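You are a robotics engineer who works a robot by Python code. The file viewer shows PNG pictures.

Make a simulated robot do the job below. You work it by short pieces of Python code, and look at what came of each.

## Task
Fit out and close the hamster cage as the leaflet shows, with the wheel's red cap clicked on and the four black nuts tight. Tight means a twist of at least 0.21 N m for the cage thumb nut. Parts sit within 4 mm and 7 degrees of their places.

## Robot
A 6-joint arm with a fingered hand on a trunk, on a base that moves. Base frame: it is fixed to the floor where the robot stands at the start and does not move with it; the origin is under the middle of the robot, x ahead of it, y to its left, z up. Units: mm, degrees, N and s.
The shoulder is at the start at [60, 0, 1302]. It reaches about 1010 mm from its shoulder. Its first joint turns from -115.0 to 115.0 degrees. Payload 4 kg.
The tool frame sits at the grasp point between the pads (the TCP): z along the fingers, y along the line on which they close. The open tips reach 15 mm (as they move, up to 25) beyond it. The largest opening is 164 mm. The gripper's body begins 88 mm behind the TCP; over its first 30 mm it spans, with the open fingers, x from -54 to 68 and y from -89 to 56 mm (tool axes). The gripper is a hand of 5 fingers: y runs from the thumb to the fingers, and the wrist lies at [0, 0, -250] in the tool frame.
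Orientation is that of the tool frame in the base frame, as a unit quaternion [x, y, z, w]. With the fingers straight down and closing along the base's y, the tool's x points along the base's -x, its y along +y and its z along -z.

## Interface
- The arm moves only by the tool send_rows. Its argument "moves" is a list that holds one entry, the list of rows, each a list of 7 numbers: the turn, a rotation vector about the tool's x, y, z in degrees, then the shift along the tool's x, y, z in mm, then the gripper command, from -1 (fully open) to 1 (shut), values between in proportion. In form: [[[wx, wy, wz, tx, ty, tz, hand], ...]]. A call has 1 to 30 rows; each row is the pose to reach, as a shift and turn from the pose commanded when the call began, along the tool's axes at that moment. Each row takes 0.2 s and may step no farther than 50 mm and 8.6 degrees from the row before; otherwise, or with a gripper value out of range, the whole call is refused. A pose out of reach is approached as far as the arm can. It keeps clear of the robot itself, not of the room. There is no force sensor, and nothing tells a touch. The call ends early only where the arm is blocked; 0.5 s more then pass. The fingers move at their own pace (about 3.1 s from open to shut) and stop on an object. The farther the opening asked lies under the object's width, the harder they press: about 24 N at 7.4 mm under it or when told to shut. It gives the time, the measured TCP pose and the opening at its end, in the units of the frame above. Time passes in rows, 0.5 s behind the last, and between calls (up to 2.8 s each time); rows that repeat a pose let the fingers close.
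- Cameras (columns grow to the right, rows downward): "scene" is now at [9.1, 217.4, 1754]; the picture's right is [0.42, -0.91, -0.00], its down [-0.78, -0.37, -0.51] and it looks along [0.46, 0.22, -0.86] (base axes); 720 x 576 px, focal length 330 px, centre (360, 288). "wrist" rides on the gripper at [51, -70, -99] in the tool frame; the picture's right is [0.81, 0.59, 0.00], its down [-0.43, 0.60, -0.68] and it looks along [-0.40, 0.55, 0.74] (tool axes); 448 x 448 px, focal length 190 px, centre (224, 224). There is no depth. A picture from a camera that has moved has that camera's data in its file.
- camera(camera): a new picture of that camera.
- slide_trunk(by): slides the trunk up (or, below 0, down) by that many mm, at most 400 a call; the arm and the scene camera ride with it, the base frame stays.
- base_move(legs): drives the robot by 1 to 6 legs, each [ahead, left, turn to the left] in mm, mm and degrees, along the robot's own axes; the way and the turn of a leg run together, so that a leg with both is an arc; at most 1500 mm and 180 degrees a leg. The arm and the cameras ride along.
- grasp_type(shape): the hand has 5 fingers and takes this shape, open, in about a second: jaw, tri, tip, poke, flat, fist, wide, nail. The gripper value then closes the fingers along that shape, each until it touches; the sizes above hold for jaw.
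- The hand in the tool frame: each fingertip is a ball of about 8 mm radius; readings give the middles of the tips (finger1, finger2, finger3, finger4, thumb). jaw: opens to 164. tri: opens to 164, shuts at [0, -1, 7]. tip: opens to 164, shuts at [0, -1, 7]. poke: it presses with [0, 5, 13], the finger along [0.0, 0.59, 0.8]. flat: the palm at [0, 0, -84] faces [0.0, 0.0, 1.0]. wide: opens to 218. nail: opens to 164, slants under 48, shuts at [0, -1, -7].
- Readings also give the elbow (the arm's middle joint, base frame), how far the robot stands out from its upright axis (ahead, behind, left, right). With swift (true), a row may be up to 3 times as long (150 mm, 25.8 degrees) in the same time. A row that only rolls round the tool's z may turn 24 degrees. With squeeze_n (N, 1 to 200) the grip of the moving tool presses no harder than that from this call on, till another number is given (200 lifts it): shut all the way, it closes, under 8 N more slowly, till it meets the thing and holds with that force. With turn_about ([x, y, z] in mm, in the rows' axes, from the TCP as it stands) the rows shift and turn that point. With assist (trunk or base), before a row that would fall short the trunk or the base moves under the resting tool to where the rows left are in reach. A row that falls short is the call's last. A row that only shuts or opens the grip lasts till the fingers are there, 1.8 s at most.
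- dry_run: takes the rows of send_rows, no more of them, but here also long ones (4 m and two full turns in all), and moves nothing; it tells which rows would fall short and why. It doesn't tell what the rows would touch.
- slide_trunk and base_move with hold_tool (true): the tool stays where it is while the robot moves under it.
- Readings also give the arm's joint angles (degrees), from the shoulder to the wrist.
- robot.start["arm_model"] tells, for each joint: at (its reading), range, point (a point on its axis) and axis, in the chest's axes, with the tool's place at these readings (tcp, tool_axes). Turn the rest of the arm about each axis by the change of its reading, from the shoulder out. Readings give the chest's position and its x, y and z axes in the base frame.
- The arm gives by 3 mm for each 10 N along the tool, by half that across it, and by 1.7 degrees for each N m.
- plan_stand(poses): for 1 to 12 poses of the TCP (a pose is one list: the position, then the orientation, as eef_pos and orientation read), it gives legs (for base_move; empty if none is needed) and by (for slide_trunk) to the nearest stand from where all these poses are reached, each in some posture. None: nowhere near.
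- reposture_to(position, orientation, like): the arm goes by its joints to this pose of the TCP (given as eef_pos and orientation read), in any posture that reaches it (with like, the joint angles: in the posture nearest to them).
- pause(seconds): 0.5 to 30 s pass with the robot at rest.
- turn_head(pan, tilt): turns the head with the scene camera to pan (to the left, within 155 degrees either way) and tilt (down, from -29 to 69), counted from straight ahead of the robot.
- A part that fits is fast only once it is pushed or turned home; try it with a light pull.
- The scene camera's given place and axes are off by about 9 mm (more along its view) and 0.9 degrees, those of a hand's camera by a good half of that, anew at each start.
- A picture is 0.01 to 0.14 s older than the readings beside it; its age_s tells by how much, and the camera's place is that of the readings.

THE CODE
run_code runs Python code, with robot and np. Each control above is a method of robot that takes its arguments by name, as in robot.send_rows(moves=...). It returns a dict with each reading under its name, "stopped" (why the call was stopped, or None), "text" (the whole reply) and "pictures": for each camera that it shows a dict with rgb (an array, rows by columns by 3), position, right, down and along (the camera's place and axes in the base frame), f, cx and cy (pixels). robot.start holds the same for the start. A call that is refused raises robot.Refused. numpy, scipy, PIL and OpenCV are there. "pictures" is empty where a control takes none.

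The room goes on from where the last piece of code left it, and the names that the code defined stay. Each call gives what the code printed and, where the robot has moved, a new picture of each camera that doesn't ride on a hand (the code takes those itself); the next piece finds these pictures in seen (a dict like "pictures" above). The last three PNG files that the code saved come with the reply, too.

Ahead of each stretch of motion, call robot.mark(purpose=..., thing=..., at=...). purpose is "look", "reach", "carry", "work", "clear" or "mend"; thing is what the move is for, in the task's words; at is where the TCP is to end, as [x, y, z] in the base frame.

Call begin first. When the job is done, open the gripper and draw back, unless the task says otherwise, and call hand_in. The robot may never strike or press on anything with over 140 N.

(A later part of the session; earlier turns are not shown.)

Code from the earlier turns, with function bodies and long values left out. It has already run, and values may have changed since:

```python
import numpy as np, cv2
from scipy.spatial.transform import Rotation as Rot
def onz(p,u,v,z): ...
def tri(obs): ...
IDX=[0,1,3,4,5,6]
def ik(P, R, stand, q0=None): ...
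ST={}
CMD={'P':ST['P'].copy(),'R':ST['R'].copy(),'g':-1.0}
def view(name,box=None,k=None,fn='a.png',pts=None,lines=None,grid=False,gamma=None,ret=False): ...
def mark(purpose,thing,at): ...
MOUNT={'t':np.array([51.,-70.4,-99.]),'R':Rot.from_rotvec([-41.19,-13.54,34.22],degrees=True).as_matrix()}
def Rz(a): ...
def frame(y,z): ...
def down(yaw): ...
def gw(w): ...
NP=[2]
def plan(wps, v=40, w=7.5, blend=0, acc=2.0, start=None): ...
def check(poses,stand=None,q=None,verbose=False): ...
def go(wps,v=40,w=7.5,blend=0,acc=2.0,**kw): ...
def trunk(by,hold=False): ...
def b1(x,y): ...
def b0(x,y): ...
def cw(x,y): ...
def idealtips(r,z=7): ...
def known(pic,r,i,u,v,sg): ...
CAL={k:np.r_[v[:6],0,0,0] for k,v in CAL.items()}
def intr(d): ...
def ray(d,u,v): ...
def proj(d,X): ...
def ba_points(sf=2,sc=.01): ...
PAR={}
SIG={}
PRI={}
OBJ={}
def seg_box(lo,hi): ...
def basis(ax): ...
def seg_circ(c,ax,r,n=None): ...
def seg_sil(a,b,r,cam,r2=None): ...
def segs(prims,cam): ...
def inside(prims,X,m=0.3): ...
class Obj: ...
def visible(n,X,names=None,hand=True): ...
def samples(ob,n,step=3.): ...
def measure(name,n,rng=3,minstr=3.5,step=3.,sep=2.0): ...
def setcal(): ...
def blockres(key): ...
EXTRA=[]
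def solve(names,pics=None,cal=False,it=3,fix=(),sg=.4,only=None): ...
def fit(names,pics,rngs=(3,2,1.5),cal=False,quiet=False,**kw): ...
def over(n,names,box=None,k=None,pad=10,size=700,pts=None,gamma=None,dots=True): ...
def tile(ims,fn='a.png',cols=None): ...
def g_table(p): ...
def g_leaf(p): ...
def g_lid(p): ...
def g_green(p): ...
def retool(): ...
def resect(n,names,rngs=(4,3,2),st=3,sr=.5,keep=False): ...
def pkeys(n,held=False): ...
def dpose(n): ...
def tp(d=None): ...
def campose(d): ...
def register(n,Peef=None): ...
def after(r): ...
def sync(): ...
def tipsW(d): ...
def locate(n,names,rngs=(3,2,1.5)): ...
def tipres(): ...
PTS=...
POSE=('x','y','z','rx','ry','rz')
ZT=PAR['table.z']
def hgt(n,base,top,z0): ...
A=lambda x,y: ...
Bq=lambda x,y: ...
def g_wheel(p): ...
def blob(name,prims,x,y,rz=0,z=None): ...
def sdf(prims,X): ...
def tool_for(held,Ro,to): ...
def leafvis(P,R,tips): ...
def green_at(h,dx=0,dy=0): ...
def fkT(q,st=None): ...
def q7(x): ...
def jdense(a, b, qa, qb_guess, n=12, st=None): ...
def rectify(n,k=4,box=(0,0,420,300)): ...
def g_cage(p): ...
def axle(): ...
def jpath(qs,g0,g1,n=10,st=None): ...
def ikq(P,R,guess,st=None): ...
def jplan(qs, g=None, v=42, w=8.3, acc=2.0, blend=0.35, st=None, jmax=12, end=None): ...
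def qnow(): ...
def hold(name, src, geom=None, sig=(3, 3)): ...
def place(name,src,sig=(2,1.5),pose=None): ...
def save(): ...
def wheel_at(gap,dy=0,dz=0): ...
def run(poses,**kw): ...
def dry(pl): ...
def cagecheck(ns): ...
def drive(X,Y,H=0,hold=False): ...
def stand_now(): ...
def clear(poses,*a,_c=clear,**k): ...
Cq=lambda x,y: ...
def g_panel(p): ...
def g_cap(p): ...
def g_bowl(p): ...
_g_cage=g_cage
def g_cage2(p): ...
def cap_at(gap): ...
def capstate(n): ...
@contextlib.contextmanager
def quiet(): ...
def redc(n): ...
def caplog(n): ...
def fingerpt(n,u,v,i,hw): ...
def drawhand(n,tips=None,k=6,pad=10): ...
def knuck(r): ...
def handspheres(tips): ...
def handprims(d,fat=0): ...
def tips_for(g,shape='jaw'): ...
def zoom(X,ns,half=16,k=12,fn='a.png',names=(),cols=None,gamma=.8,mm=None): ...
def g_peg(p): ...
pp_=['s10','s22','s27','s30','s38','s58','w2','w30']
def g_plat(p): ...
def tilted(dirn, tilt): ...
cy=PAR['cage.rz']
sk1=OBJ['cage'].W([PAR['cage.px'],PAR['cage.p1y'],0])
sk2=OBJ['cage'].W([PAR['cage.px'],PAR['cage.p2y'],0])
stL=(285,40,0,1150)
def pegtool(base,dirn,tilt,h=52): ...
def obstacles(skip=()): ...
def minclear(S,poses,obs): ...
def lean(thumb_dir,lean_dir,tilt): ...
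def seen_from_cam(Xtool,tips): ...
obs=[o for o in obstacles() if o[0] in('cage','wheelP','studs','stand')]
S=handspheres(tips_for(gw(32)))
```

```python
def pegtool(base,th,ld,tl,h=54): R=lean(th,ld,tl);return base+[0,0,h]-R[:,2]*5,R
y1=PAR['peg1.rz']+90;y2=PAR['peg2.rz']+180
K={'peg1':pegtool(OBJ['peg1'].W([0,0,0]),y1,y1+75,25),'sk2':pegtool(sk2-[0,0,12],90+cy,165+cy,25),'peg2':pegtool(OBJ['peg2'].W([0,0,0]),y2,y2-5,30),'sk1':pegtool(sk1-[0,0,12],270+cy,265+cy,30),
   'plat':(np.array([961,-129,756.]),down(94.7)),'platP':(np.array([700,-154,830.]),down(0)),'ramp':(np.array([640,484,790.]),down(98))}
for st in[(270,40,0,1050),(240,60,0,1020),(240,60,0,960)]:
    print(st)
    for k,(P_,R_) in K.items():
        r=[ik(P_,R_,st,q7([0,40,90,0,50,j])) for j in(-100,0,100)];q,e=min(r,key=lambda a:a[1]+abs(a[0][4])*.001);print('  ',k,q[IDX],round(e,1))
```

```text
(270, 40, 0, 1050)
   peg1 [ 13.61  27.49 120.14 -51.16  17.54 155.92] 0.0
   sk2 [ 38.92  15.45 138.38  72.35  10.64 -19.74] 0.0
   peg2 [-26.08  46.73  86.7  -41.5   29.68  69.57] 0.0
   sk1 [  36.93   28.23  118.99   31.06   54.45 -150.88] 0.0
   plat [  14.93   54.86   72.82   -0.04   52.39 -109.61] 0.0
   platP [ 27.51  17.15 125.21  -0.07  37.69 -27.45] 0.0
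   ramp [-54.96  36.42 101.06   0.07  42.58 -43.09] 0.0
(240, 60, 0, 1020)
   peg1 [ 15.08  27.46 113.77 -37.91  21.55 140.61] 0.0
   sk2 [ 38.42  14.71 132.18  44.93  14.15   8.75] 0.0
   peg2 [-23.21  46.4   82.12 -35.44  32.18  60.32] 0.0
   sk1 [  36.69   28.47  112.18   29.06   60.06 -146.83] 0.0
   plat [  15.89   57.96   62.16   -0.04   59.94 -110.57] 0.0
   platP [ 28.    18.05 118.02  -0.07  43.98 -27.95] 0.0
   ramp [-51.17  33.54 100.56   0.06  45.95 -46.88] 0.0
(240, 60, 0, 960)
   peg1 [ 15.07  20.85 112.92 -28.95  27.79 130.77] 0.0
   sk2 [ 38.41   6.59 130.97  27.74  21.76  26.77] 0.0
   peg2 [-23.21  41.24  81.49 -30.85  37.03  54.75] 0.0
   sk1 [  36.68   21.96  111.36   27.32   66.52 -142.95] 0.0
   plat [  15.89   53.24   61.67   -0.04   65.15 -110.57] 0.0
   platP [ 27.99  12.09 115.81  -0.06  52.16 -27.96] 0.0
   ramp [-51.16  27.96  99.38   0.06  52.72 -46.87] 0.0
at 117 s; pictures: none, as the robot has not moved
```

```python
mark('reach','first blue post',K['peg1'][0])
n=trunk(80);sync();st=stand_now()
Ph=K['peg1'][0]+[st[0]-240,st[1]-50,0];Ph[2]=1020
qe=ikq(Ph,K['peg1'][1],[15,10,110,-20,40,130]);print(qe)
qs=[qnow(),q7([-6,8,138,0,-35,-70]),q7([4,2,125,0,15,20]),qe]
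for q in qs: print(fkT(q)[0])
pl=jplan(qs,gw(50),v=46,blend=.4,jmax=22);check(pl);c=clear(pl);ok=dry(pl)
```

```text
pic 59 t 118.2 stopped None P [640.87 -14.79 928.27] err [ 0.87 -0.79  0.27] rot err [-0.1  -0.08 -0.  ] w 46.6 q [ -10.8   23.3    0.   143.3   10.4  -77.5 -110.4] chest [  28.93  -86.47 1002.3 ]
[ 15.36   7.64   0.   102.27 -17.58  50.19 117.13]
[640.87 -14.79 928.27]
[662.13 -11.88 944.42]
[ 638.27 -111.6   945.36]
[ 623.18 -279.57 1020.  ]
32 rows; max err 0.0 qmin [ -10.24    3.28  102.27  -17.58  -75.51 -108.77] qmax [ 15.36  23.19 142.52   9.8   50.19 117.13] max step 8.101543845057861 end [ 15.36   7.64 102.27 -17.58  50.19 117.13]
clear: wheelP/f1 -3.9@4, wheelP/f2 -0.7@2.5, wheelP/th 18.6@6.5
Traceback (most recent call last):
  File "code93", line 8, in <module>
    pl=jplan(qs,gw(50),v=46,blend=.4,jmax=22);check(pl);c=clear(pl);ok=dry(pl)
                                                                       ~~~^^^^
  File "code50", line 11, in dry
    def dry(pl): t=robot.dry_run(moves=[torows(pl)])['text'].split('\n');print('dry:',[l for l in t if not l.startswith('fingertips')]);return t[0].startswith('every row')
                   ~~~~~~~~~~~~~^^^^^^^^^^^^^^^^^^^^
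Refused: the rows must be a list of 1 to 30 entries
at 118 s; pictures: scene
```

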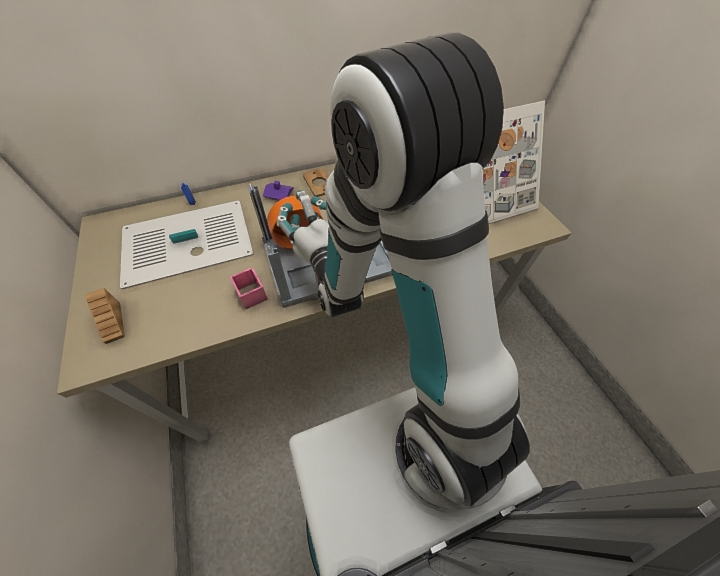

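```python
y1=PAR['peg1.rz']+180;K['peg1']=pegtool(OBJ['peg1'].W([0,0,0]),y1,y1+75,25)
stL=(240,50,0,1002);q=ikq(*K['peg1'],[15,27,113,20,25,0],stL);print(q)
clear([(K['peg1'][0]+[0,0,z],K['peg1'][1],gw(50)) for z in(0,15,30,60,100,150,200)],skip=('peg1',),stand=stL,q=q)
Ph=K['peg1'][0]+[st[0]-240,st[1]-50,0];Ph[2]=1010
qe=ikq(Ph,K['peg1'][1],[15,10,110,20,40,0]);print(qe)
qs=[qnow(),q7([-7,2,140,0,-38,-85]),q7([6,-4,126,0,8,-40]),qe]
for q in qs: print(fkT(q)[0])
pl=jplan(qs,gw(50),v=46,blend=.4,jmax=22);check(pl);c=clear(pl);ok=dry(pl)
```

```text
[ 30.26  31.41   0.   103.6   36.05  43.28 -24.28]
clear: cage/palm -0.5@2, studs/wrist -0.3@0, cage/wrist 0.4@0, bottleB/k3 8.7@0, studs/palm 9.3@2.5, bottleB/f3 9.7@0, cage/k4 14.6@3, studs/arm 17.1@0, cage/f4 20.8@4, bottleB/palm 23.4@0, studs/k4 23.7@3.5
[31.66 16.27  0.   92.65 26.26 65.83 -7.89]
[640.87 -14.79 928.27]
[654.72  -2.74 999.58]
[ 654.69 -132.22 1016.14]
[ 623.06 -282.56 1010.  ]
23 rows; max err 0.0 qmin [ -10.22   -1.97   92.65    0.    -74.85 -108.89] qmax [ 31.66  22.51 142.55  26.26  65.83  -7.89] max step 11.123003258146653 end [31.66 16.27 92.65 26.26 65.83 -7.89]
clear: wheelP/f1 5.2@1, wheelP/f2 6.0@0.5
dry: ['every row is in reach']
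at 118 s; pictures: scene
```

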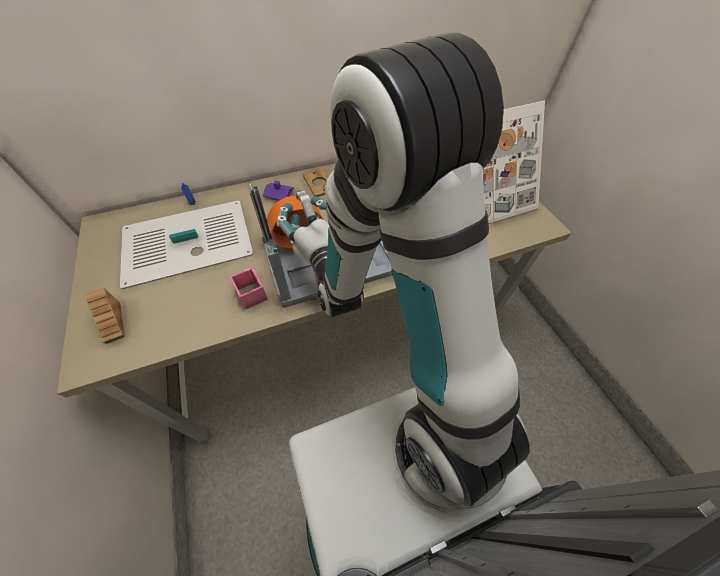

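```python
y1=PAR['peg1.rz']+90;K['peg1']=pegtool(OBJ['peg1'].W([0,0,0]),y1,y1+75,25)
qe=ikq(Ph+[0,0,10],lean(y1+100,y1+85,20),[15,10,110,-20,40,20]);print(qe)
qs=[qnow(),q7([-7,-1,144,0,-40,-88]),q7([5,-6,129,0,8,-45]),qe]
pl=jplan(qs,gw(50),v=46,blend=.4,jmax=22);check(pl)
if clear(pl)>6 and dry(pl):
    n=run(pl)
    if np.linalg.norm(ST['P']-CMD['P'])<8:
        n=drive(245,50,0);locate('s%d'%n,['cage','lid','table'],(4,3,2));locate(n,['cage','table','plat'])
        tile([over('w%d'%n,['cage','peg1','plat'],(0,0,448,448),2.5)])
```

```text
[18.52  9.06  0.   99.32 -8.47 53.11  9.02]
20 rows; max err 0.0 qmin [ -10.18   -4.34   99.32   -8.47  -74.57 -108.83] qmax [ 18.52  22.06 143.48   9.49  53.11   9.02] max step 12.329432273125626 end [18.52  9.06 99.32 -8.47 53.11  9.02]
clear: wheelP/f1 9.1@0, wheelP/f2 9.4@0
dry: ['every row is in reach']
pic 60 t 123.3 stopped None P [ 621.15 -281.47 1021.29] err [-1.91  1.09  1.29] rot err [ 0.11 -0.29  0.07] w 50.7 q [ 18.3   7.9   0.  100.4  -8.4  52.8   9. ] chest [  29.76  -87.67 1000.5 ]
leg [218.7 136.5  -1.3]
pic 61 t 125.6 stopped None P [ 834.   -149.3  1020.14] err [210.94 133.26   0.14] rot err [-0.02 -0.3  -0.8 ] w 50.7 q [ 18.4   7.9   0.  100.4  -8.3  52.8   9. ] chest [ 245.64   53.55 1001.8 ]
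base [245.67  51.2 ] 0.10000000000000142
s61 dp [ 0.02 -0.2   0.2  -0.04 -0.01 -0.  ] sd [0.44 0.49 0.44] {'cage': (184, 0.15), 'lid': (124, 0.07), 'table': (81, 0.12)} tool [ 834.   -149.3  1020.14]
w61 dp [-1.14 -0.86  0.56  0.01  0.02  0.  ] sd [0.22 0.25 0.24] {'cage': (190, 0.43), 'table': (12, 0.22), 'plat': (152, 0.33)} tool [ 832.86 -150.15 1020.7 ]
a.png [(1120, 1120)]
at 126 s; pictures: scene, a.png
```

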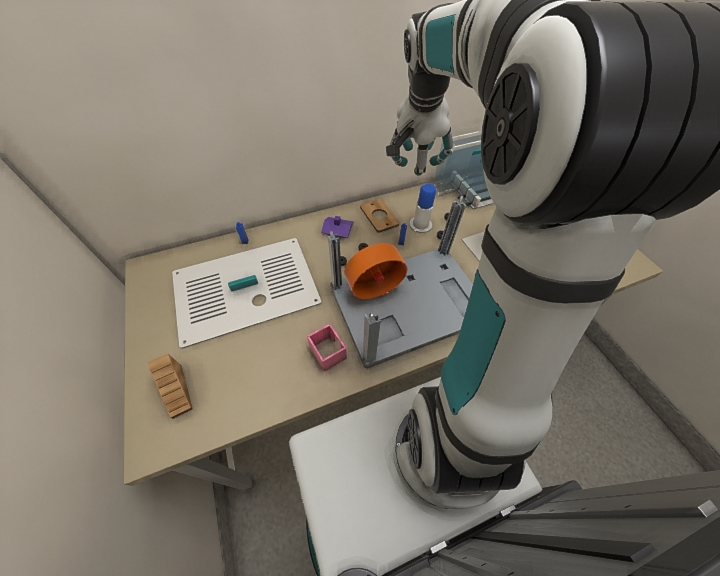

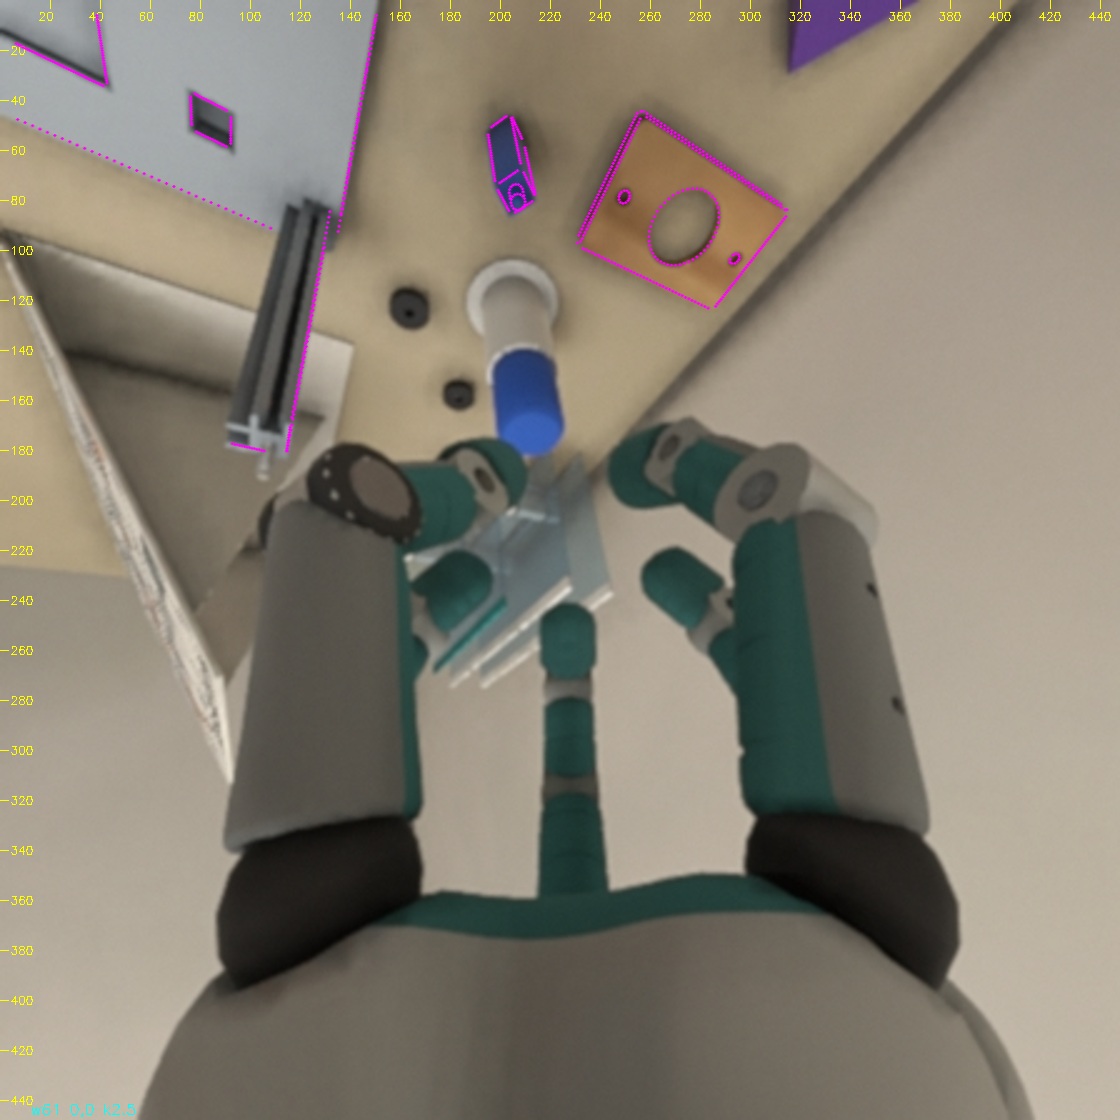

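```python
del OBJ['bottleB']
def g_holder(p): return [('cyl',(0,0,0),(0,0,p.bh),p.br),('cyl',(0,0,p.bh),(0,0,p.h),p.r)]
def g_bottle(p): return [('cyl',(0,0,0),(0,0,p.h),p.r)]
Obj('holder',g_holder,dict(x=(880,4),y=(-231,4),z='table.z',br=(30,3),bh=(4,1),h=(72,6),r=(21,2)),pics=[0,999])
Obj('bottle',g_bottle,dict(x='holder.x',y='holder.y',z=(812,6),h=(58,6),r=(19,2)),pics=[0,999])
pp_=['s10','s27','s30','s38','s61','w61','w30']
fit(['holder','bottle'],pp_,(4,3,2,1.5),fix=('table.z',))
def g_nut(p): return [('cyl',(0,0,0),(0,0,p.h),p.r),('circ',(0,0,p.h),(0,0,1),p.hole)]
for i,(n_,u,v) in enumerate([('s30',372.5,285.5),('s30',395.8,287.6),('s30',461,324.5),('s30',484,315.5)]):
    X=onz(n_,u,v,ZT+9);Obj('nut%d'%i,g_nut,dict(x=(X[0],4),y=(X[1],4),z='table.z',h=(13,2) if i==0 else 'nut0.h',r=(13,2) if i==0 else 'nut0.r',hole=(3,0)),pics=[0,999])
fit(['nut%d'%i for i in range(4)],['s27','s30','s38','w10','w11','w61','w30'],(3,2,1.5),fix=('table.z',))
fit(['peg1','plat'],['s27','s30','s38','s61','w61'],(1.5,1),fix=('table.z',))
y1=PAR['peg1.rz']+90;K['peg1']=pegtool(OBJ['peg1'].W([0,0,0]),y1,y1+75,25);Pk,Rk=K['peg1']
sync();pl=plan([(Pk+[-5,10,130],Rk,gw(46)),(Pk+[0,0,40],Rk,gw(46),.7)],v=35,w=8.3,blend=1.5);check(pl)
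if clear(pl+[(Pk,Rk,gw(46))],skip=('peg1',))>10 and dry(pl):
    n=run(pl);locate(n,['cage','plat','holder','bottle','nut2','table'])
    fit(['peg1'],['s27','s30','s38','s61','w61','w%d'%n],(2,1.5,1),fix=('table.z',))
    tile([over('w%d'%n,['peg1'],(130,90,330,290),5,gamma=.7)])
```

```text
holder {'x': '883.79+-0.11', 'y': '-231.66+-0.11', 'z': np.float64(740.1), 'br': '33.52+-0.15', 'bh': '3.70+-0.29', 'h': '83.10+-0.27', 'r': '22.96+-0.12'}
holder     {'s10': (46, 0.24), 's27': (51, 0.2), 's30': (35, 0.18), 's38': (46, 0.19), 's61': (27, 0.17), 'w61': (70, 0.38), 'w30': (68, 0.64)}
bottle {'x': '883.79+-0.11', 'y': '-231.66+-0.11', 'z': '813.36+-4.24', 'h': '59.36+-4.24', 'r': '21.02+-0.11'}
bottle     {'s10': (22, 0.26), 's27': (22, 0.17), 's30': (18, 0.4), 's38': (18, 0.32), 's61': (11, 0.34), 'w61': (28, 0.22), 'w30': (21, 0.5)}
nut0 {'x': '823.51+-0.17', 'y': '40.45+-0.13', 'z': np.float64(740.1), 'h': '14.52+-0.09', 'r': '13.47+-0.05'}
nut0     {'s27': (2, 0.13), 's30': (15, 0.21), 's38': (6, 0.1), 'w10': (37, 0.23), 'w11': (36, 0.24)}
nut1 {'x': '848.49+-0.17', 'y': '-32.52+-0.08', 'z': np.float64(740.1), 'h': '14.52+-0.09', 'r': '13.47+-0.05'}
nut1     {'s30': (15, 0.15), 's38': (4, 0.16), 'w10': (45, 0.2), 'w11': (46, 0.22), 'w30': (5, 0.6)}
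nut2 {'x': '815.96+-0.19', 'y': '-263.22+-0.23', 'z': np.float64(740.1), 'h': '14.52+-0.09', 'r': '13.47+-0.05'}
nut2     {'s27': (4, 0.4), 's30': (13, 0.34), 'w61': (23, 0.24), 'w30': (20, 0.77)}
nut3 {'x': '875.67+-0.24', 'y': '-321.60+-0.30', 'z': np.float64(740.1), 'h': '14.52+-0.09', 'r': '13.47+-0.05'}
nut3     {'s27': (4, 0.44), 's30': (15, 0.23), 's38': (11, 0.31), 'w61': (18, 0.26), 'w30': (16, 0.56)}
peg1 {'x': '835.50+-0.20', 'y': '-145.00+-0.18', 'z': np.float64(740.1), 'rz': '-33.35+-1.17', 'w': '15.28+-0.21', 'h': '64.47+-0.67', 'pl': '10.42+-1.85', 'pr': '3.37+-0.33'}
peg1     {'s27': (27, 0.24), 's30': (16, 0.17), 's38': (21, 0.23), 's61': (29, 0.11), 'w61': (44, 0.15)}
plat {'x': '960.72+-0.32', 'y': '-129.27+-0.16', 'z': np.float64(740.1), 'rz': '94.67+-0.22', 'a': '37.65+-0.22', 'b': '61.87+-0.27', 't': '8.08+-0.39', 'r': '23.93+-0.14', 'hx': '-0.32+-0.31', 'h1': '48.70+-0.43', 'h2': '-49.42+-0.55', 'hr': '4.00+-0.20'}
plat     {'s27': (63, 0.12), 's30': (64, 0.16), 's38': (61, 0.2), 's61': (69, 0.1), 'w61': (150, 0.22)}
18 rows; max err 0.0 qmin [ 13.71   7.93 100.62 -30.41  27.89  11.12] qmax [ 18.14  20.25 114.14  -8.5   52.32 133.85] max step 9.935008996057718 end [ 14.45  20.25 114.14 -30.41  27.89 133.85]
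clear: all > 25
dry: ['every row is in reach']
pic 62 t 129.6 stopped None P [ 835.61 -142.92  837.95] err [ 1.52  0.51 -0.68] rot err [-0.04 -0.18  0.  ] w 45.0 q [ 14.7  20.    0.  114.4 -30.6  27.6 134. ] chest [ 245.84   53.64 1001.8 ]
w62 dp [-1.31 -0.15 -1.29 -0.07  0.   -0.08] sd [0.07 0.08 0.08] {'cage': (134, 0.22), 'plat': (203, 0.45), 'holder': (79, 0.33), 'bottle': (39, 0.36), 'nut2': (10, 0.15), 'table': (20, 0.2)} tool [ 834.3  -143.07  836.66]
peg1 {'x': '835.21+-0.09', 'y': '-144.87+-0.11', 'z': np.float64(740.1), 'rz': '-34.25+-0.75', 'w': '15.13+-0.14', 'h': '65.13+-0.33', 'pl': '9.95+-0.58', 'pr': '3.09+-0.18'}
peg1     {'s27': (28, 0.31), 's30': (17, 0.15), 's38': (18, 0.2), 's61': (23, 0.09), 'w61': (45, 0.23), 'w62': (30, 0.06)}
a.png [(1000, 1000)]
at 130 s; pictures: scene, a.png
```

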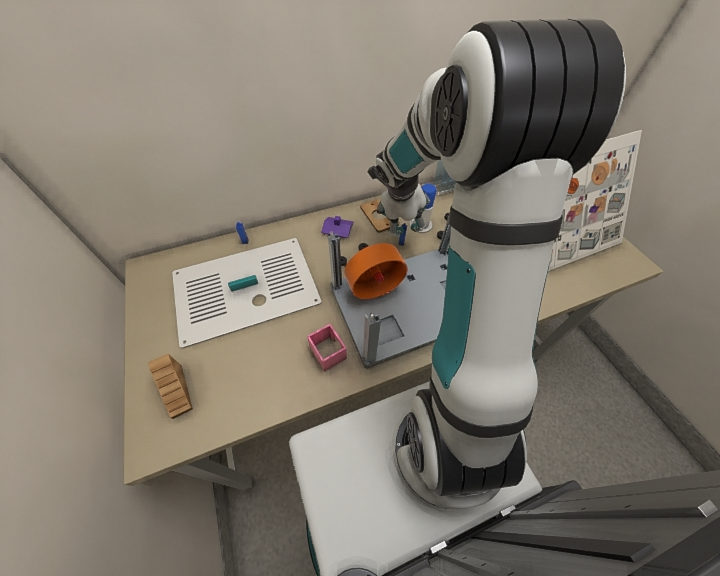

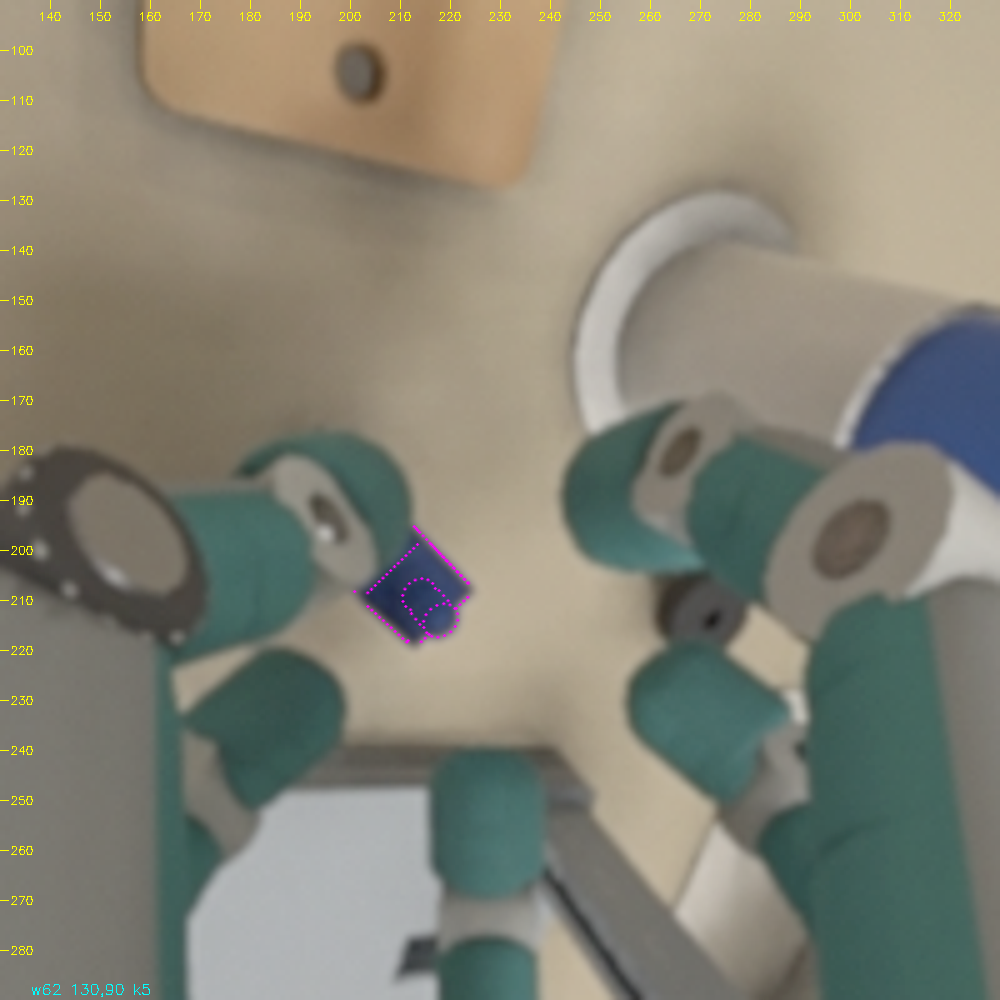

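```python
y1=PAR['peg1.rz']+90;Pk,Rk=pegtool(OBJ['peg1'].W([0,0,0]),y1,y1+75,25,52)
sync();n=go([(Pk,Rk,gw(40))],v=14,acc=1.5)
locate(n,['cage','plat','holder','bottle','nut2','peg1']);print(tp()[0]-Pk)
sync();n=run([(Pk,Rk,gw(w_)) for w_ in(36,30,26,22,20,20,20)],squeeze_n=12)
print(ST['tips']);locate(n,['cage','plat','holder','bottle','nut2'])
hold('pegH','peg1',sig=(3,5));tile([over('w%d'%n,['pegH'],(170,150,290,280),7,gamma=.7),over('s%d'%n,['pegH'],(380,200,430,255),14)])
```

```text
pic 63 t 131.1 stopped None P [ 834.92 -142.93  798.37] err [1.09 0.34 1.74] rot err [-0.09 -0.07  0.01] w 40.2 q [ 14.5  24.4   0.  115.  -36.7  24.1 141.7] chest [ 245.84   53.64 1001.8 ]
w63 dp [-1.25  0.05 -0.7  -0.07 -0.03 -0.16] sd [0.04 0.06 0.07] {'cage': (102, 0.18), 'plat': (205, 0.61), 'holder': (90, 0.26), 'bottle': (45, 0.52), 'nut2': (1, 0.75), 'peg1': (60, 0.2)} tool [ 833.67 -142.88  797.67]
[-0.16  0.38  1.04]
pic 64 t 134.1 stopped None P [ 834.76 -143.42  797.53] err [ 0.93 -0.15  0.89] rot err [ 0.22  0.19 -0.07] w 23.9 q [ 14.7  24.6   0.  114.6 -35.4  24.2 140.3] chest [ 245.92   53.58 1001.8 ]
[[ 13.1  -3.8   4.3]
 [  7.9  10.6   4.2]
 [ -7.6  10.4   2.9]
 [-15.1  -4.3   3.7]
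 [ -0.4 -17.1   5. ]]
w64 dp [-1.09 -0.11 -0.79 -0.06 -0.08 -0.08] sd [0.05 0.08 0.08] {'cage': (90, 0.2), 'plat': (207, 0.51), 'holder': (116, 0.33), 'bottle': (45, 0.46)} tool [ 833.66 -143.53  796.74]
a.png [(840, 910), (700, 770)]
at 134 s; pictures: scene, a.png
```

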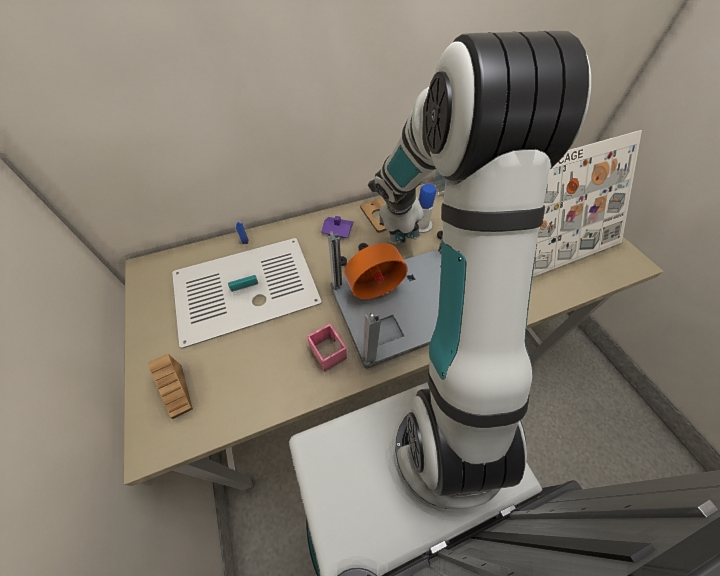

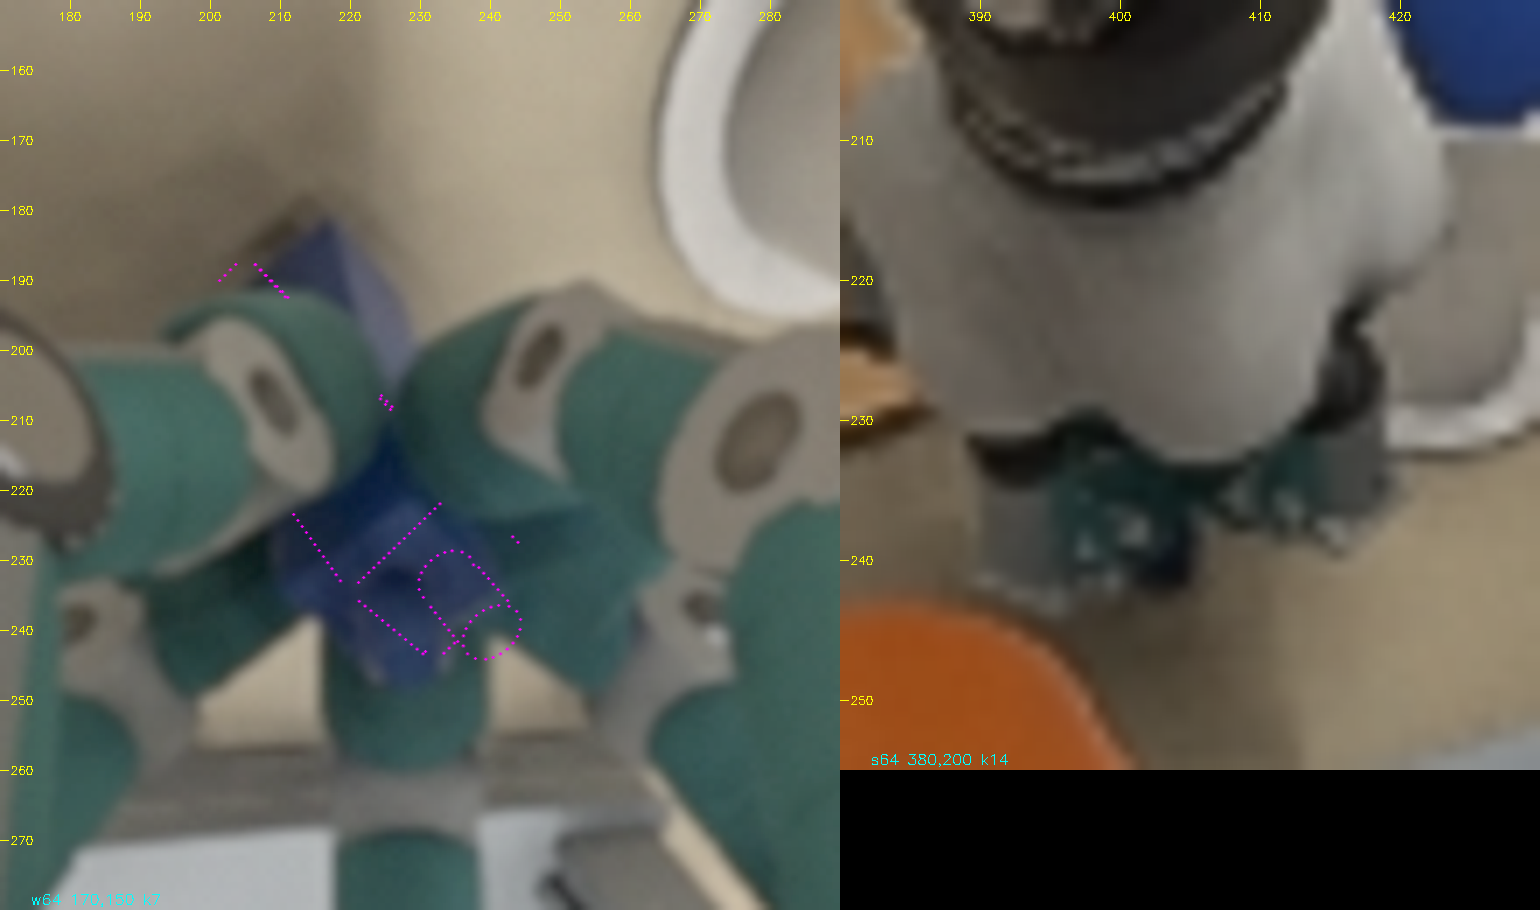

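```python
view('w64',(195,172,255,256),13,'a.png',grid=True,gamma=.55)
for k in('rx','ry','rz'): SIG['pegH.'+k]=20
o=OBJ['pegH'];p=o.p();cs=[np.array([a*p.w/2,b*p.w/2,0]) for a in(-1,1) for b in(-1,1)];print([(c,proj('w64',o.W(c)),proj('w64',o.W(c+[0,0,p.h]))) for c in cs])
```

```text
a.png w64 box (195, 172, 255, 256) k 13
[(array([-7.56, -7.56,  0.  ]), array([204.06, 206.93]), array([231.98, 244.69])), (array([-7.56,  7.56,  0.  ]), array([193.82, 197.69]), array([219.79, 234.62])), (array([ 7.56, -7.56,  0.  ]), array([214.84, 196.24]), array([246.94, 230.41])), (array([7.56, 7.56, 0.  ]), array([205.1 , 186.36]), array([235.75, 219.19]))]
at 134 s; pictures: a.png
```

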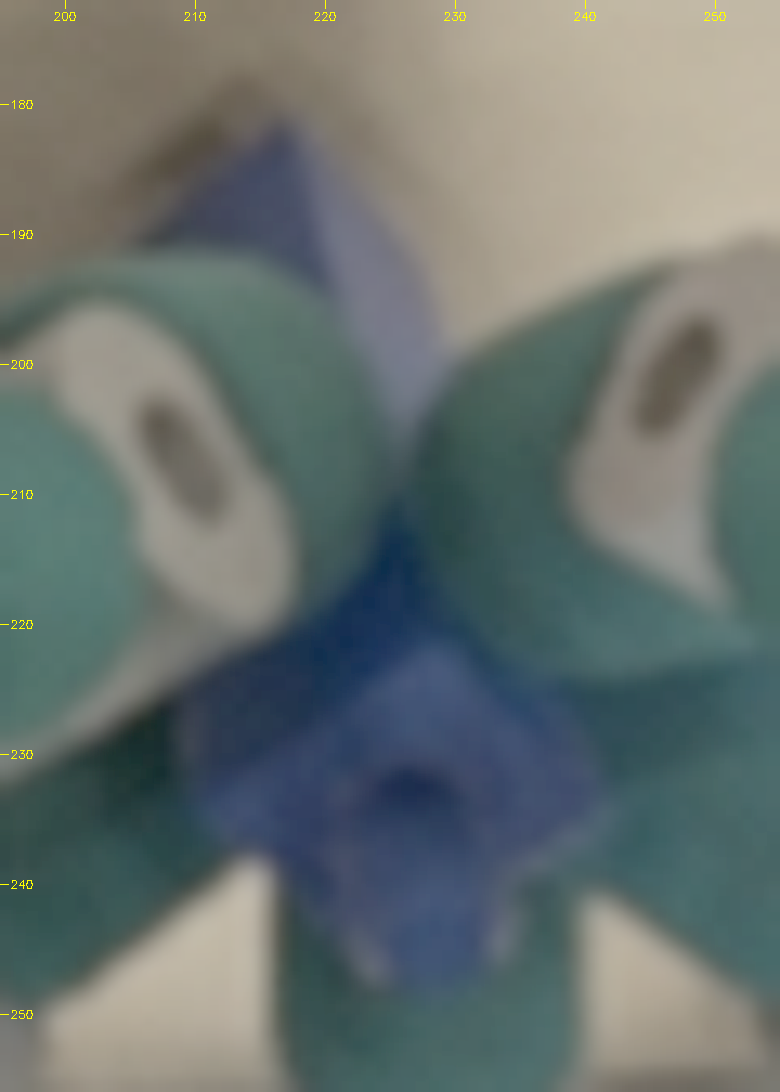

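```python
def pegpts(on,n_,L):
    for (a,b,c),u,v in L: PTS.append((on,lambda p,a=a,b=b,c=c:np.array([a*p.w/2,b*p.w/2,[0,p.h,p.h+p.pl][c]]),n_,u,v,.5))
def ring(on,sg=.7):
    def f():
        o=OBJ[on];R,t=o.pose();P_,R_=tp();c=tipsW('w%d'%(NP[0]-1)).mean(0);x=R.T@(c-t);return x[:2]/sg
    return ([OBJ[on].keys[k] for k in POSE],f)
for k in('x','y','z'): SIG['pegH.'+k]=20
pegpts('pegH','w64',[((1,1,0),216.9,180.8),((1,-1,0),227.3,192),((1,1,1),228.8,221),((-1,1,1),210.2,234.5),((1,-1,1),242.2,233.5),((0,0,2),228.3,244.2)])
EXTRA.append(ring('pegH'))
sd=solve(['pegH'],['w64'],only=POSE,it=6);EXTRA.pop();OBJ['pegH'].show(sd)
def inhand(on):
    R,t=OBJ[on].pose();P_,R_=tp();print(on,'world origin',t,'axis',R[:,2],'tilt from vertical %.1f'%np.degrees(np.arccos(abs(R[2,2]))),'| in tool',R_.T@(t-P_),'axis',R_.T@R[:,2],'tilt %.1f'%np.degrees(np.arccos(abs(R_[:,2]@R[:,2]))))
inhand('pegH');print([np.round(proj('w64',OBJ['pegH'].W(x(OBJ['pegH'].p())))-[u,v],1) for on,x,n_,u,v,s_ in PTS if on=='pegH'])
tile([over('w64',['pegH'],(195,172,255,256),10,gamma=.55)])
obs=[o for o in obstacles() if o[0] in('cage','wheelP','studs','stand')]
for nm,sk in(('sk1',sk1),('sk2',sk2)):
    for yaw in(0,90,180,270):
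        for dep in (3,8,12):
            P_,R_=tool_for('pegH',Rz(yaw+cy),sk-[0,0,dep]);print(nm,yaw,dep,'%.1f'%minclear(handspheres(ST['tips']),[(P_+[0,0,z],R_) for z in(0,12,25)],obs),'%.1f'%minclear(S,[(P_+[0,0,z],R_) for z in(0,12,25)],obs),end=' | ')
        print()
```

```text
pegH {'x': '-9.42+-0.45', 'y': '-2.43+-0.56', 'z': '55.38+-0.88', 'rx': '-6.04+-0.43', 'ry': '14.35+-0.37', 'rz': '-3.48+-1.20', 'w': np.float64(15.13), 'h': np.float64(65.13), 'pl': np.float64(9.95), 'pr': np.float64(3.09)}
pegH world origin [ 842.98 -154.51  742.39] axis [-0.14  0.23  0.96] tilt from vertical 15.7 | in tool [-9.42 -2.43 55.38] axis [ 0.17  0.   -0.99] tilt 9.6
[array([0.3, 0.3]), array([-0.1, -0.3]), array([-0.6,  0.5]), array([ 1. , -0.2]), array([-0.7,  0.3]), array([ 0.6, -0.5])]
a.png [(600, 840)]
sk1 0 3 -11.8 -11.0 | sk1 0 8 -11.6 -12.0 | sk1 0 12 -11.4 -11.8 | 
sk1 90 3 -11.5 -12.1 | sk1 90 8 -11.5 -11.0 | sk1 90 12 -11.2 -11.6 | 
sk1 180 3 -11.7 -11.3 | sk1 180 8 -12.0 -11.9 | sk1 180 12 -11.5 -12.0 | 
sk1 270 3 -12.0 -12.4 | sk1 270 8 -12.0 -12.4 | sk1 270 12 -12.0 -12.4 | 
sk2 0 3 -2.0 -2.0 | sk2 0 8 -2.0 -2.0 | sk2 0 12 -2.0 -2.0 | 
sk2 90 3 -17.2 -17.2 | sk2 90 8 -17.5 -17.5 | sk2 90 12 -18.0 -18.0 | 
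sk2 180 3 -15.2 -15.2 | sk2 180 8 -17.4 -17.4 | sk2 180 12 -18.5 -18.5 | 
sk2 270 3 -10.4 -10.4 | sk2 270 8 -10.7 -10.7 | sk2 270 12 -14.3 -14.3 |
at 134 s; pictures: a.png
```

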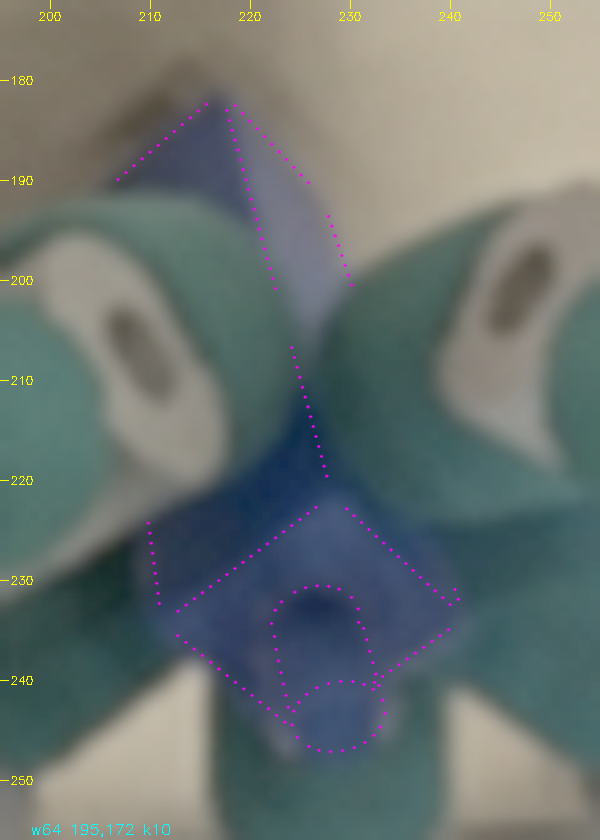

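```python
def g_cage(p):
    o=[q for q in _g_cage(p) if not(q[0]=='sbox' and q[2][2]==p.h)]
    for sx in(-1,1):
        for sy in(-1,1):
            for (x0,x1,y0,y1) in[(p.pi_x,p.po_x,p.pi_y+8,p.po_y),(p.pi_x+8,p.po_x,p.pi_y,p.po_y)]:
                xs=sorted([sx*x0,sx*x1]);ys=sorted([sy*y0,sy*y1]);o+=[('sbox',(xs[0],ys[0],0),(xs[1],ys[1],p.h))]
    return o
tile([over('w61',['cage'],(80,160,130,200),14,gamma=.7),over('w22',['cage'],(250,68,292,112),14,gamma=.7),over('w9',['cage'],(336,198,380,240),14,gamma=.7)])
obs=[o for o in obstacles() if o[0] in('cage','wheelP','studs','stand')]
Sc=handspheres(idealtips(14.5,4));So=handspheres(idealtips(20,5))
for nm,sk in(('sk1',sk1),('sk2',sk2)):
  for tl in(0,5,10,15,20):
    for hh in(50,60):
        res=[]
        for th in(0,90,180,270):
            for ld in range(0,360,15):
                R=lean(th+cy,ld,tl);P=sk+[0,0,hh]-R[:,2]*4
                res.append((round(minclear(Sc,[(P+[0,0,z],R) for z in(0,8,16,30,45)],obs),1),th,ld))
                if tl==0: break
        res.sort(reverse=True);print(nm,'tilt',tl,'tips above floor',hh,res[:4])
```

```text
a.png [(700, 560), (588, 616), (616, 588)]
sk1 tilt 0 tips above floor 50 [(-11.3, 270, 0), (-11.7, 180, 0), (-12.0, 0, 0), (-12.1, 90, 0)]
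sk1 tilt 0 tips above floor 60 [(-10.0, 270, 0), (-11.8, 180, 0), (-11.8, 90, 0), (-12.1, 0, 0)]
sk1 tilt 5 tips above floor 50 [(-8.1, 270, 285), (-8.1, 270, 270), (-8.2, 270, 210), (-8.3, 270, 300)]
sk1 tilt 5 tips above floor 60 [(-5.1, 270, 285), (-5.2, 270, 270), (-5.3, 270, 300), (-5.6, 270, 255)]
sk1 tilt 10 tips above floor 50 [(-3.2, 270, 285), (-3.4, 270, 270), (-3.8, 270, 300), (-4.1, 270, 255)]
sk1 tilt 10 tips above floor 60 [(0.0, 270, 285), (-0.3, 270, 270), (-0.4, 270, 300), (-1.2, 270, 255)]
sk1 tilt 15 tips above floor 50 [(1.8, 270, 285), (1.5, 270, 270), (1.0, 270, 300), (0.4, 270, 255)]
sk1 tilt 15 tips above floor 60 [(5.2, 270, 285), (4.8, 270, 270), (4.6, 270, 300), (3.4, 270, 255)]
sk1 tilt 20 tips above floor 50 [(7.1, 270, 285), (6.6, 270, 270), (6.0, 270, 300), (5.0, 270, 255)]
sk1 tilt 20 tips above floor 60 [(8.5, 270, 270), (8.4, 270, 285), (7.6, 270, 300), (7.3, 270, 255)]
sk2 tilt 0 tips above floor 50 [(-12.5, 90, 0), (-12.5, 0, 0), (-13.2, 270, 0), (-15.8, 180, 0)]
sk2 tilt 0 tips above floor 60 [(-12.5, 90, 0), (-12.5, 0, 0), (-13.2, 270, 0), (-15.8, 180, 0)]
sk2 tilt 5 tips above floor 50 [(-6.4, 90, 135), (-6.6, 90, 150), (-6.6, 0, 150), (-7.0, 0, 135)]
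sk2 tilt 5 tips above floor 60 [(-6.4, 90, 135), (-6.6, 90, 150), (-6.6, 0, 150), (-7.0, 0, 135)]
sk2 tilt 10 tips above floor 50 [(0.2, 90, 150), (-0.3, 90, 135), (-1.0, 90, 165), (-1.2, 90, 180)]
sk2 tilt 10 tips above floor 60 [(0.2, 90, 150), (-0.3, 90, 135), (-1.0, 90, 165), (-1.2, 90, 180)]
sk2 tilt 15 tips above floor 50 [(7.3, 90, 180), (6.3, 90, 195), (6.2, 90, 165), (4.8, 90, 150)]
sk2 tilt 15 tips above floor 60 [(7.3, 90, 180), (6.3, 90, 195), (6.2, 90, 165), (4.8, 90, 150)]
sk2 tilt 20 tips above floor 50 [(11.3, 90, 180), (11.0, 90, 195), (10.3, 90, 165), (8.8, 90, 150)]
sk2 tilt 20 tips above floor 60 [(11.3, 90, 180), (11.0, 90, 195), (10.3, 90, 165), (8.8, 90, 150)]
at 134 s; pictures: a.png
```

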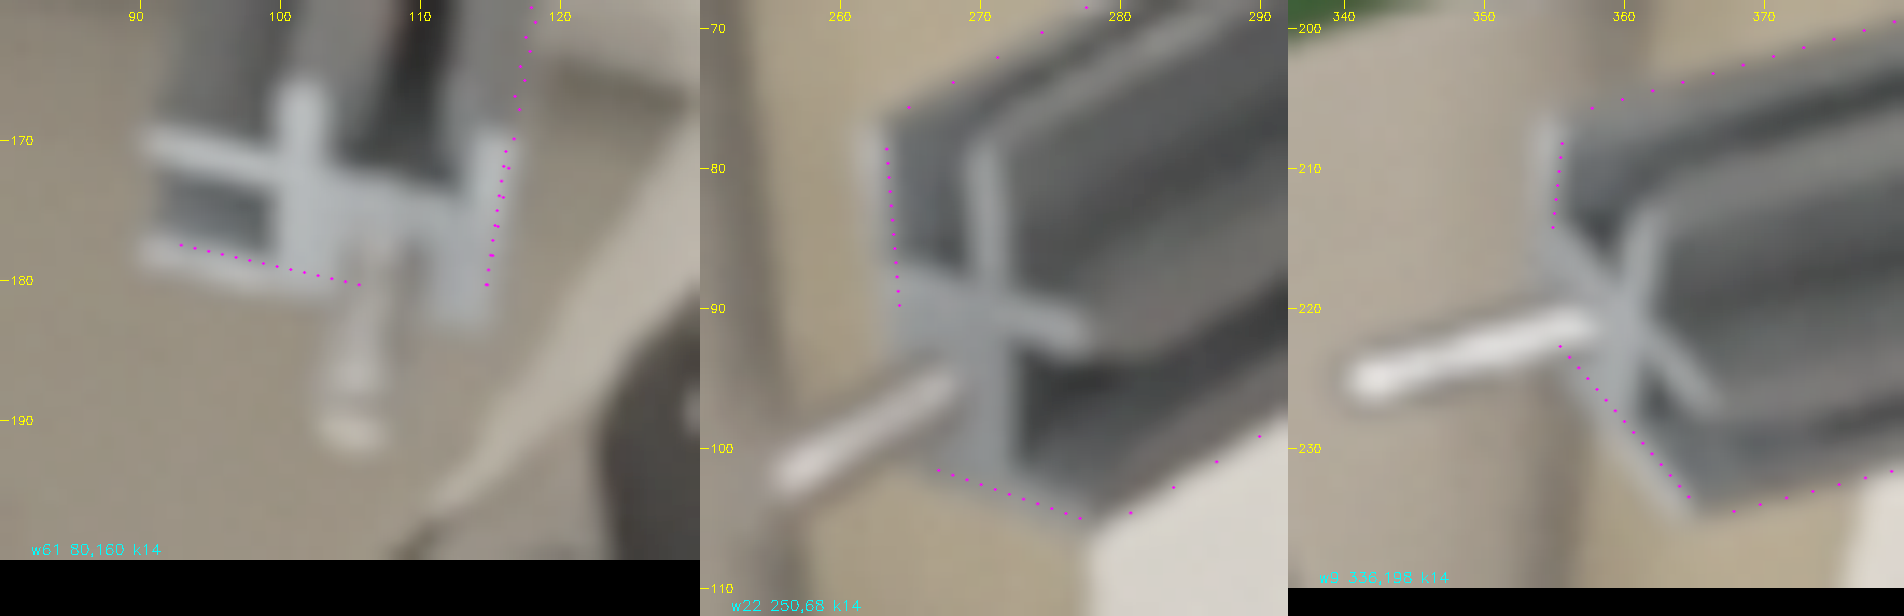

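```python
OBJ['cage'].geom=g_cage
mark('carry','first blue post',sk2+[0,0,50]);sync();P0=CMD['P'].copy()
n=go([(P0+[0,0,15],None,gw(17)),(P0+[-5,5,70],None,None)],v=25,acc=1.5,squeeze_n=16);print(ST['tips'].ravel())
PTS[:]=[x for x in PTS if x[0]!='pegH']
for k in POSE: PRI['pegH.'+k]=PAR['pegH.'+k];SIG['pegH.'+k]=2 if k in 'xyz' else 4
def refit_held(on,n,rngs=(3,2,1.5),useRing=True,pics=None):
    if useRing: EXTRA.append(ring(on))
    try: fit([on],pics or ['w%d'%n],rngs,only=POSE)
    finally:
        if useRing: EXTRA.pop()
    inhand(on)
refit_held('pegH',n)
tile([over('w%d'%n,['pegH'],(195,172,255,256),10,gamma=.55),over('w%d'%n,['pegH'],(195,172,255,256),10,gamma=.55,dots=False)])
```

```text
pic 65 t 135.6 stopped None P [ 830.54 -137.9   868.29] err [1.88 0.63 1.55] rot err [0.06 0.1  0.17] w 24.3 q [ 14.1  16.5   0.  114.  -27.1  31.9 131.4] chest [ 245.77   53.7  1001.8 ]
[ 11.7  -3.7   2.9   5.8   9.9   3.5  -7.6  10.4   2.9 -15.1  -4.3   3.7  -0.4 -17.1   5. ]
pegH {'x': '-9.34+-0.31', 'y': '-1.06+-0.39', 'z': '56.33+-0.80', 'rx': '-7.66+-0.35', 'ry': '15.54+-0.27', 'rz': '-0.83+-0.85', 'w': np.float64(15.13), 'h': np.float64(65.13), 'pl': np.float64(9.95), 'pr': np.float64(3.09)}
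pegH     {'w65': (41, 0.15)}
pegH world origin [ 839.32 -150.25  813.22] axis [-0.15  0.25  0.96] tilt from vertical 17.1 | in tool [-9.34 -1.06 56.33] axis [ 0.15 -0.02 -0.99] tilt 8.4
a.png [(600, 840), (600, 840)]
at 136 s; pictures: scene, a.png
```

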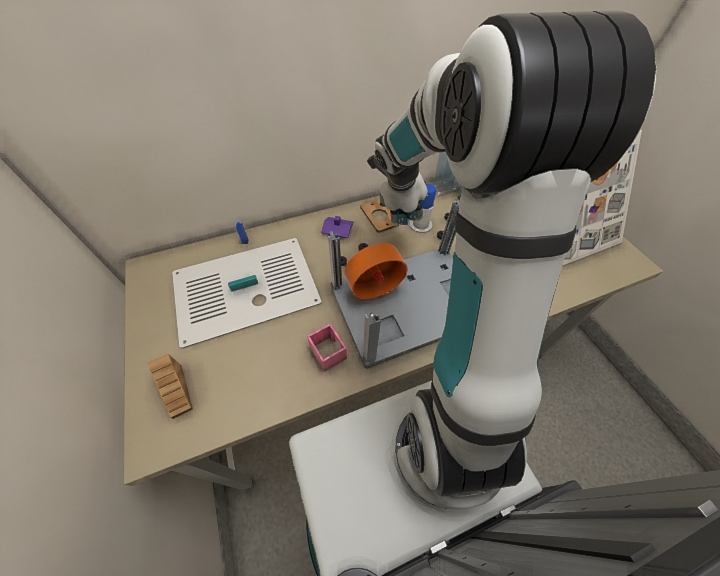

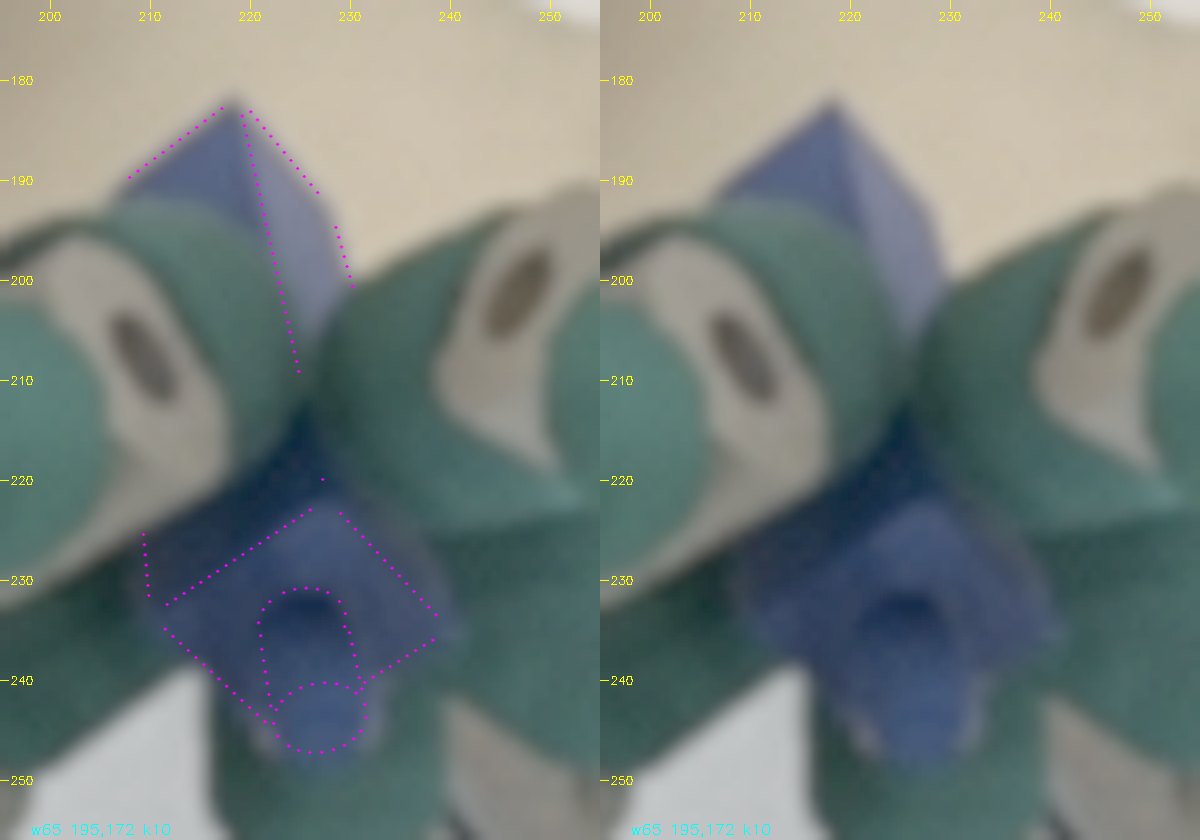

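```python
def peg_at(sk,h,lean_dir,tl,yaw0=None):
    R,_=OBJ['pegH'].pose();a=np.radians(lean_dir);Rl=Rot.from_rotvec(np.radians(tl)*np.array([-np.sin(a),np.cos(a),0])).as_matrix()
    return tool_for('pegH',Rl@Rz(yaw0+cy),sk+[0,0,h])
Pe,Re=peg_at(sk2,6,175,6,0);print(Pe,np.degrees(np.arccos(-Re[2,2])))
sync();P0=CMD['P'].copy()
pl=plan([(P0+[-25,-5,45],None,None),([700,-160,925],Re,None),(Pe+[-8,8,55],Re,None),(Pe,Re,None,.6)],v=32,blend=1.0);check(pl)
c=clear(pl,'pegH',ST['tips']);dry(pl)
```

```text
[ 696.25 -204.84  824.36] 14.32960129779083
14 rows; max err 0.0 qmin [ 14.03   0.65 114.12 -26.84  32.45  36.42] qmax [ 38.39  15.8  124.24  17.16  43.67 130.85] max step 16.11788957792527 end [ 38.39  13.13 124.15  17.16  33.    36.42]
clear: cage/held 5.1@13, cage/k2 10.7@13, cage/palm 11.2@13, cage/f2 11.7@13, cage/k1 19.2@13, cage/f1 20.1@13
dry: ['every row is in reach']
at 136 s; pictures: scene
```

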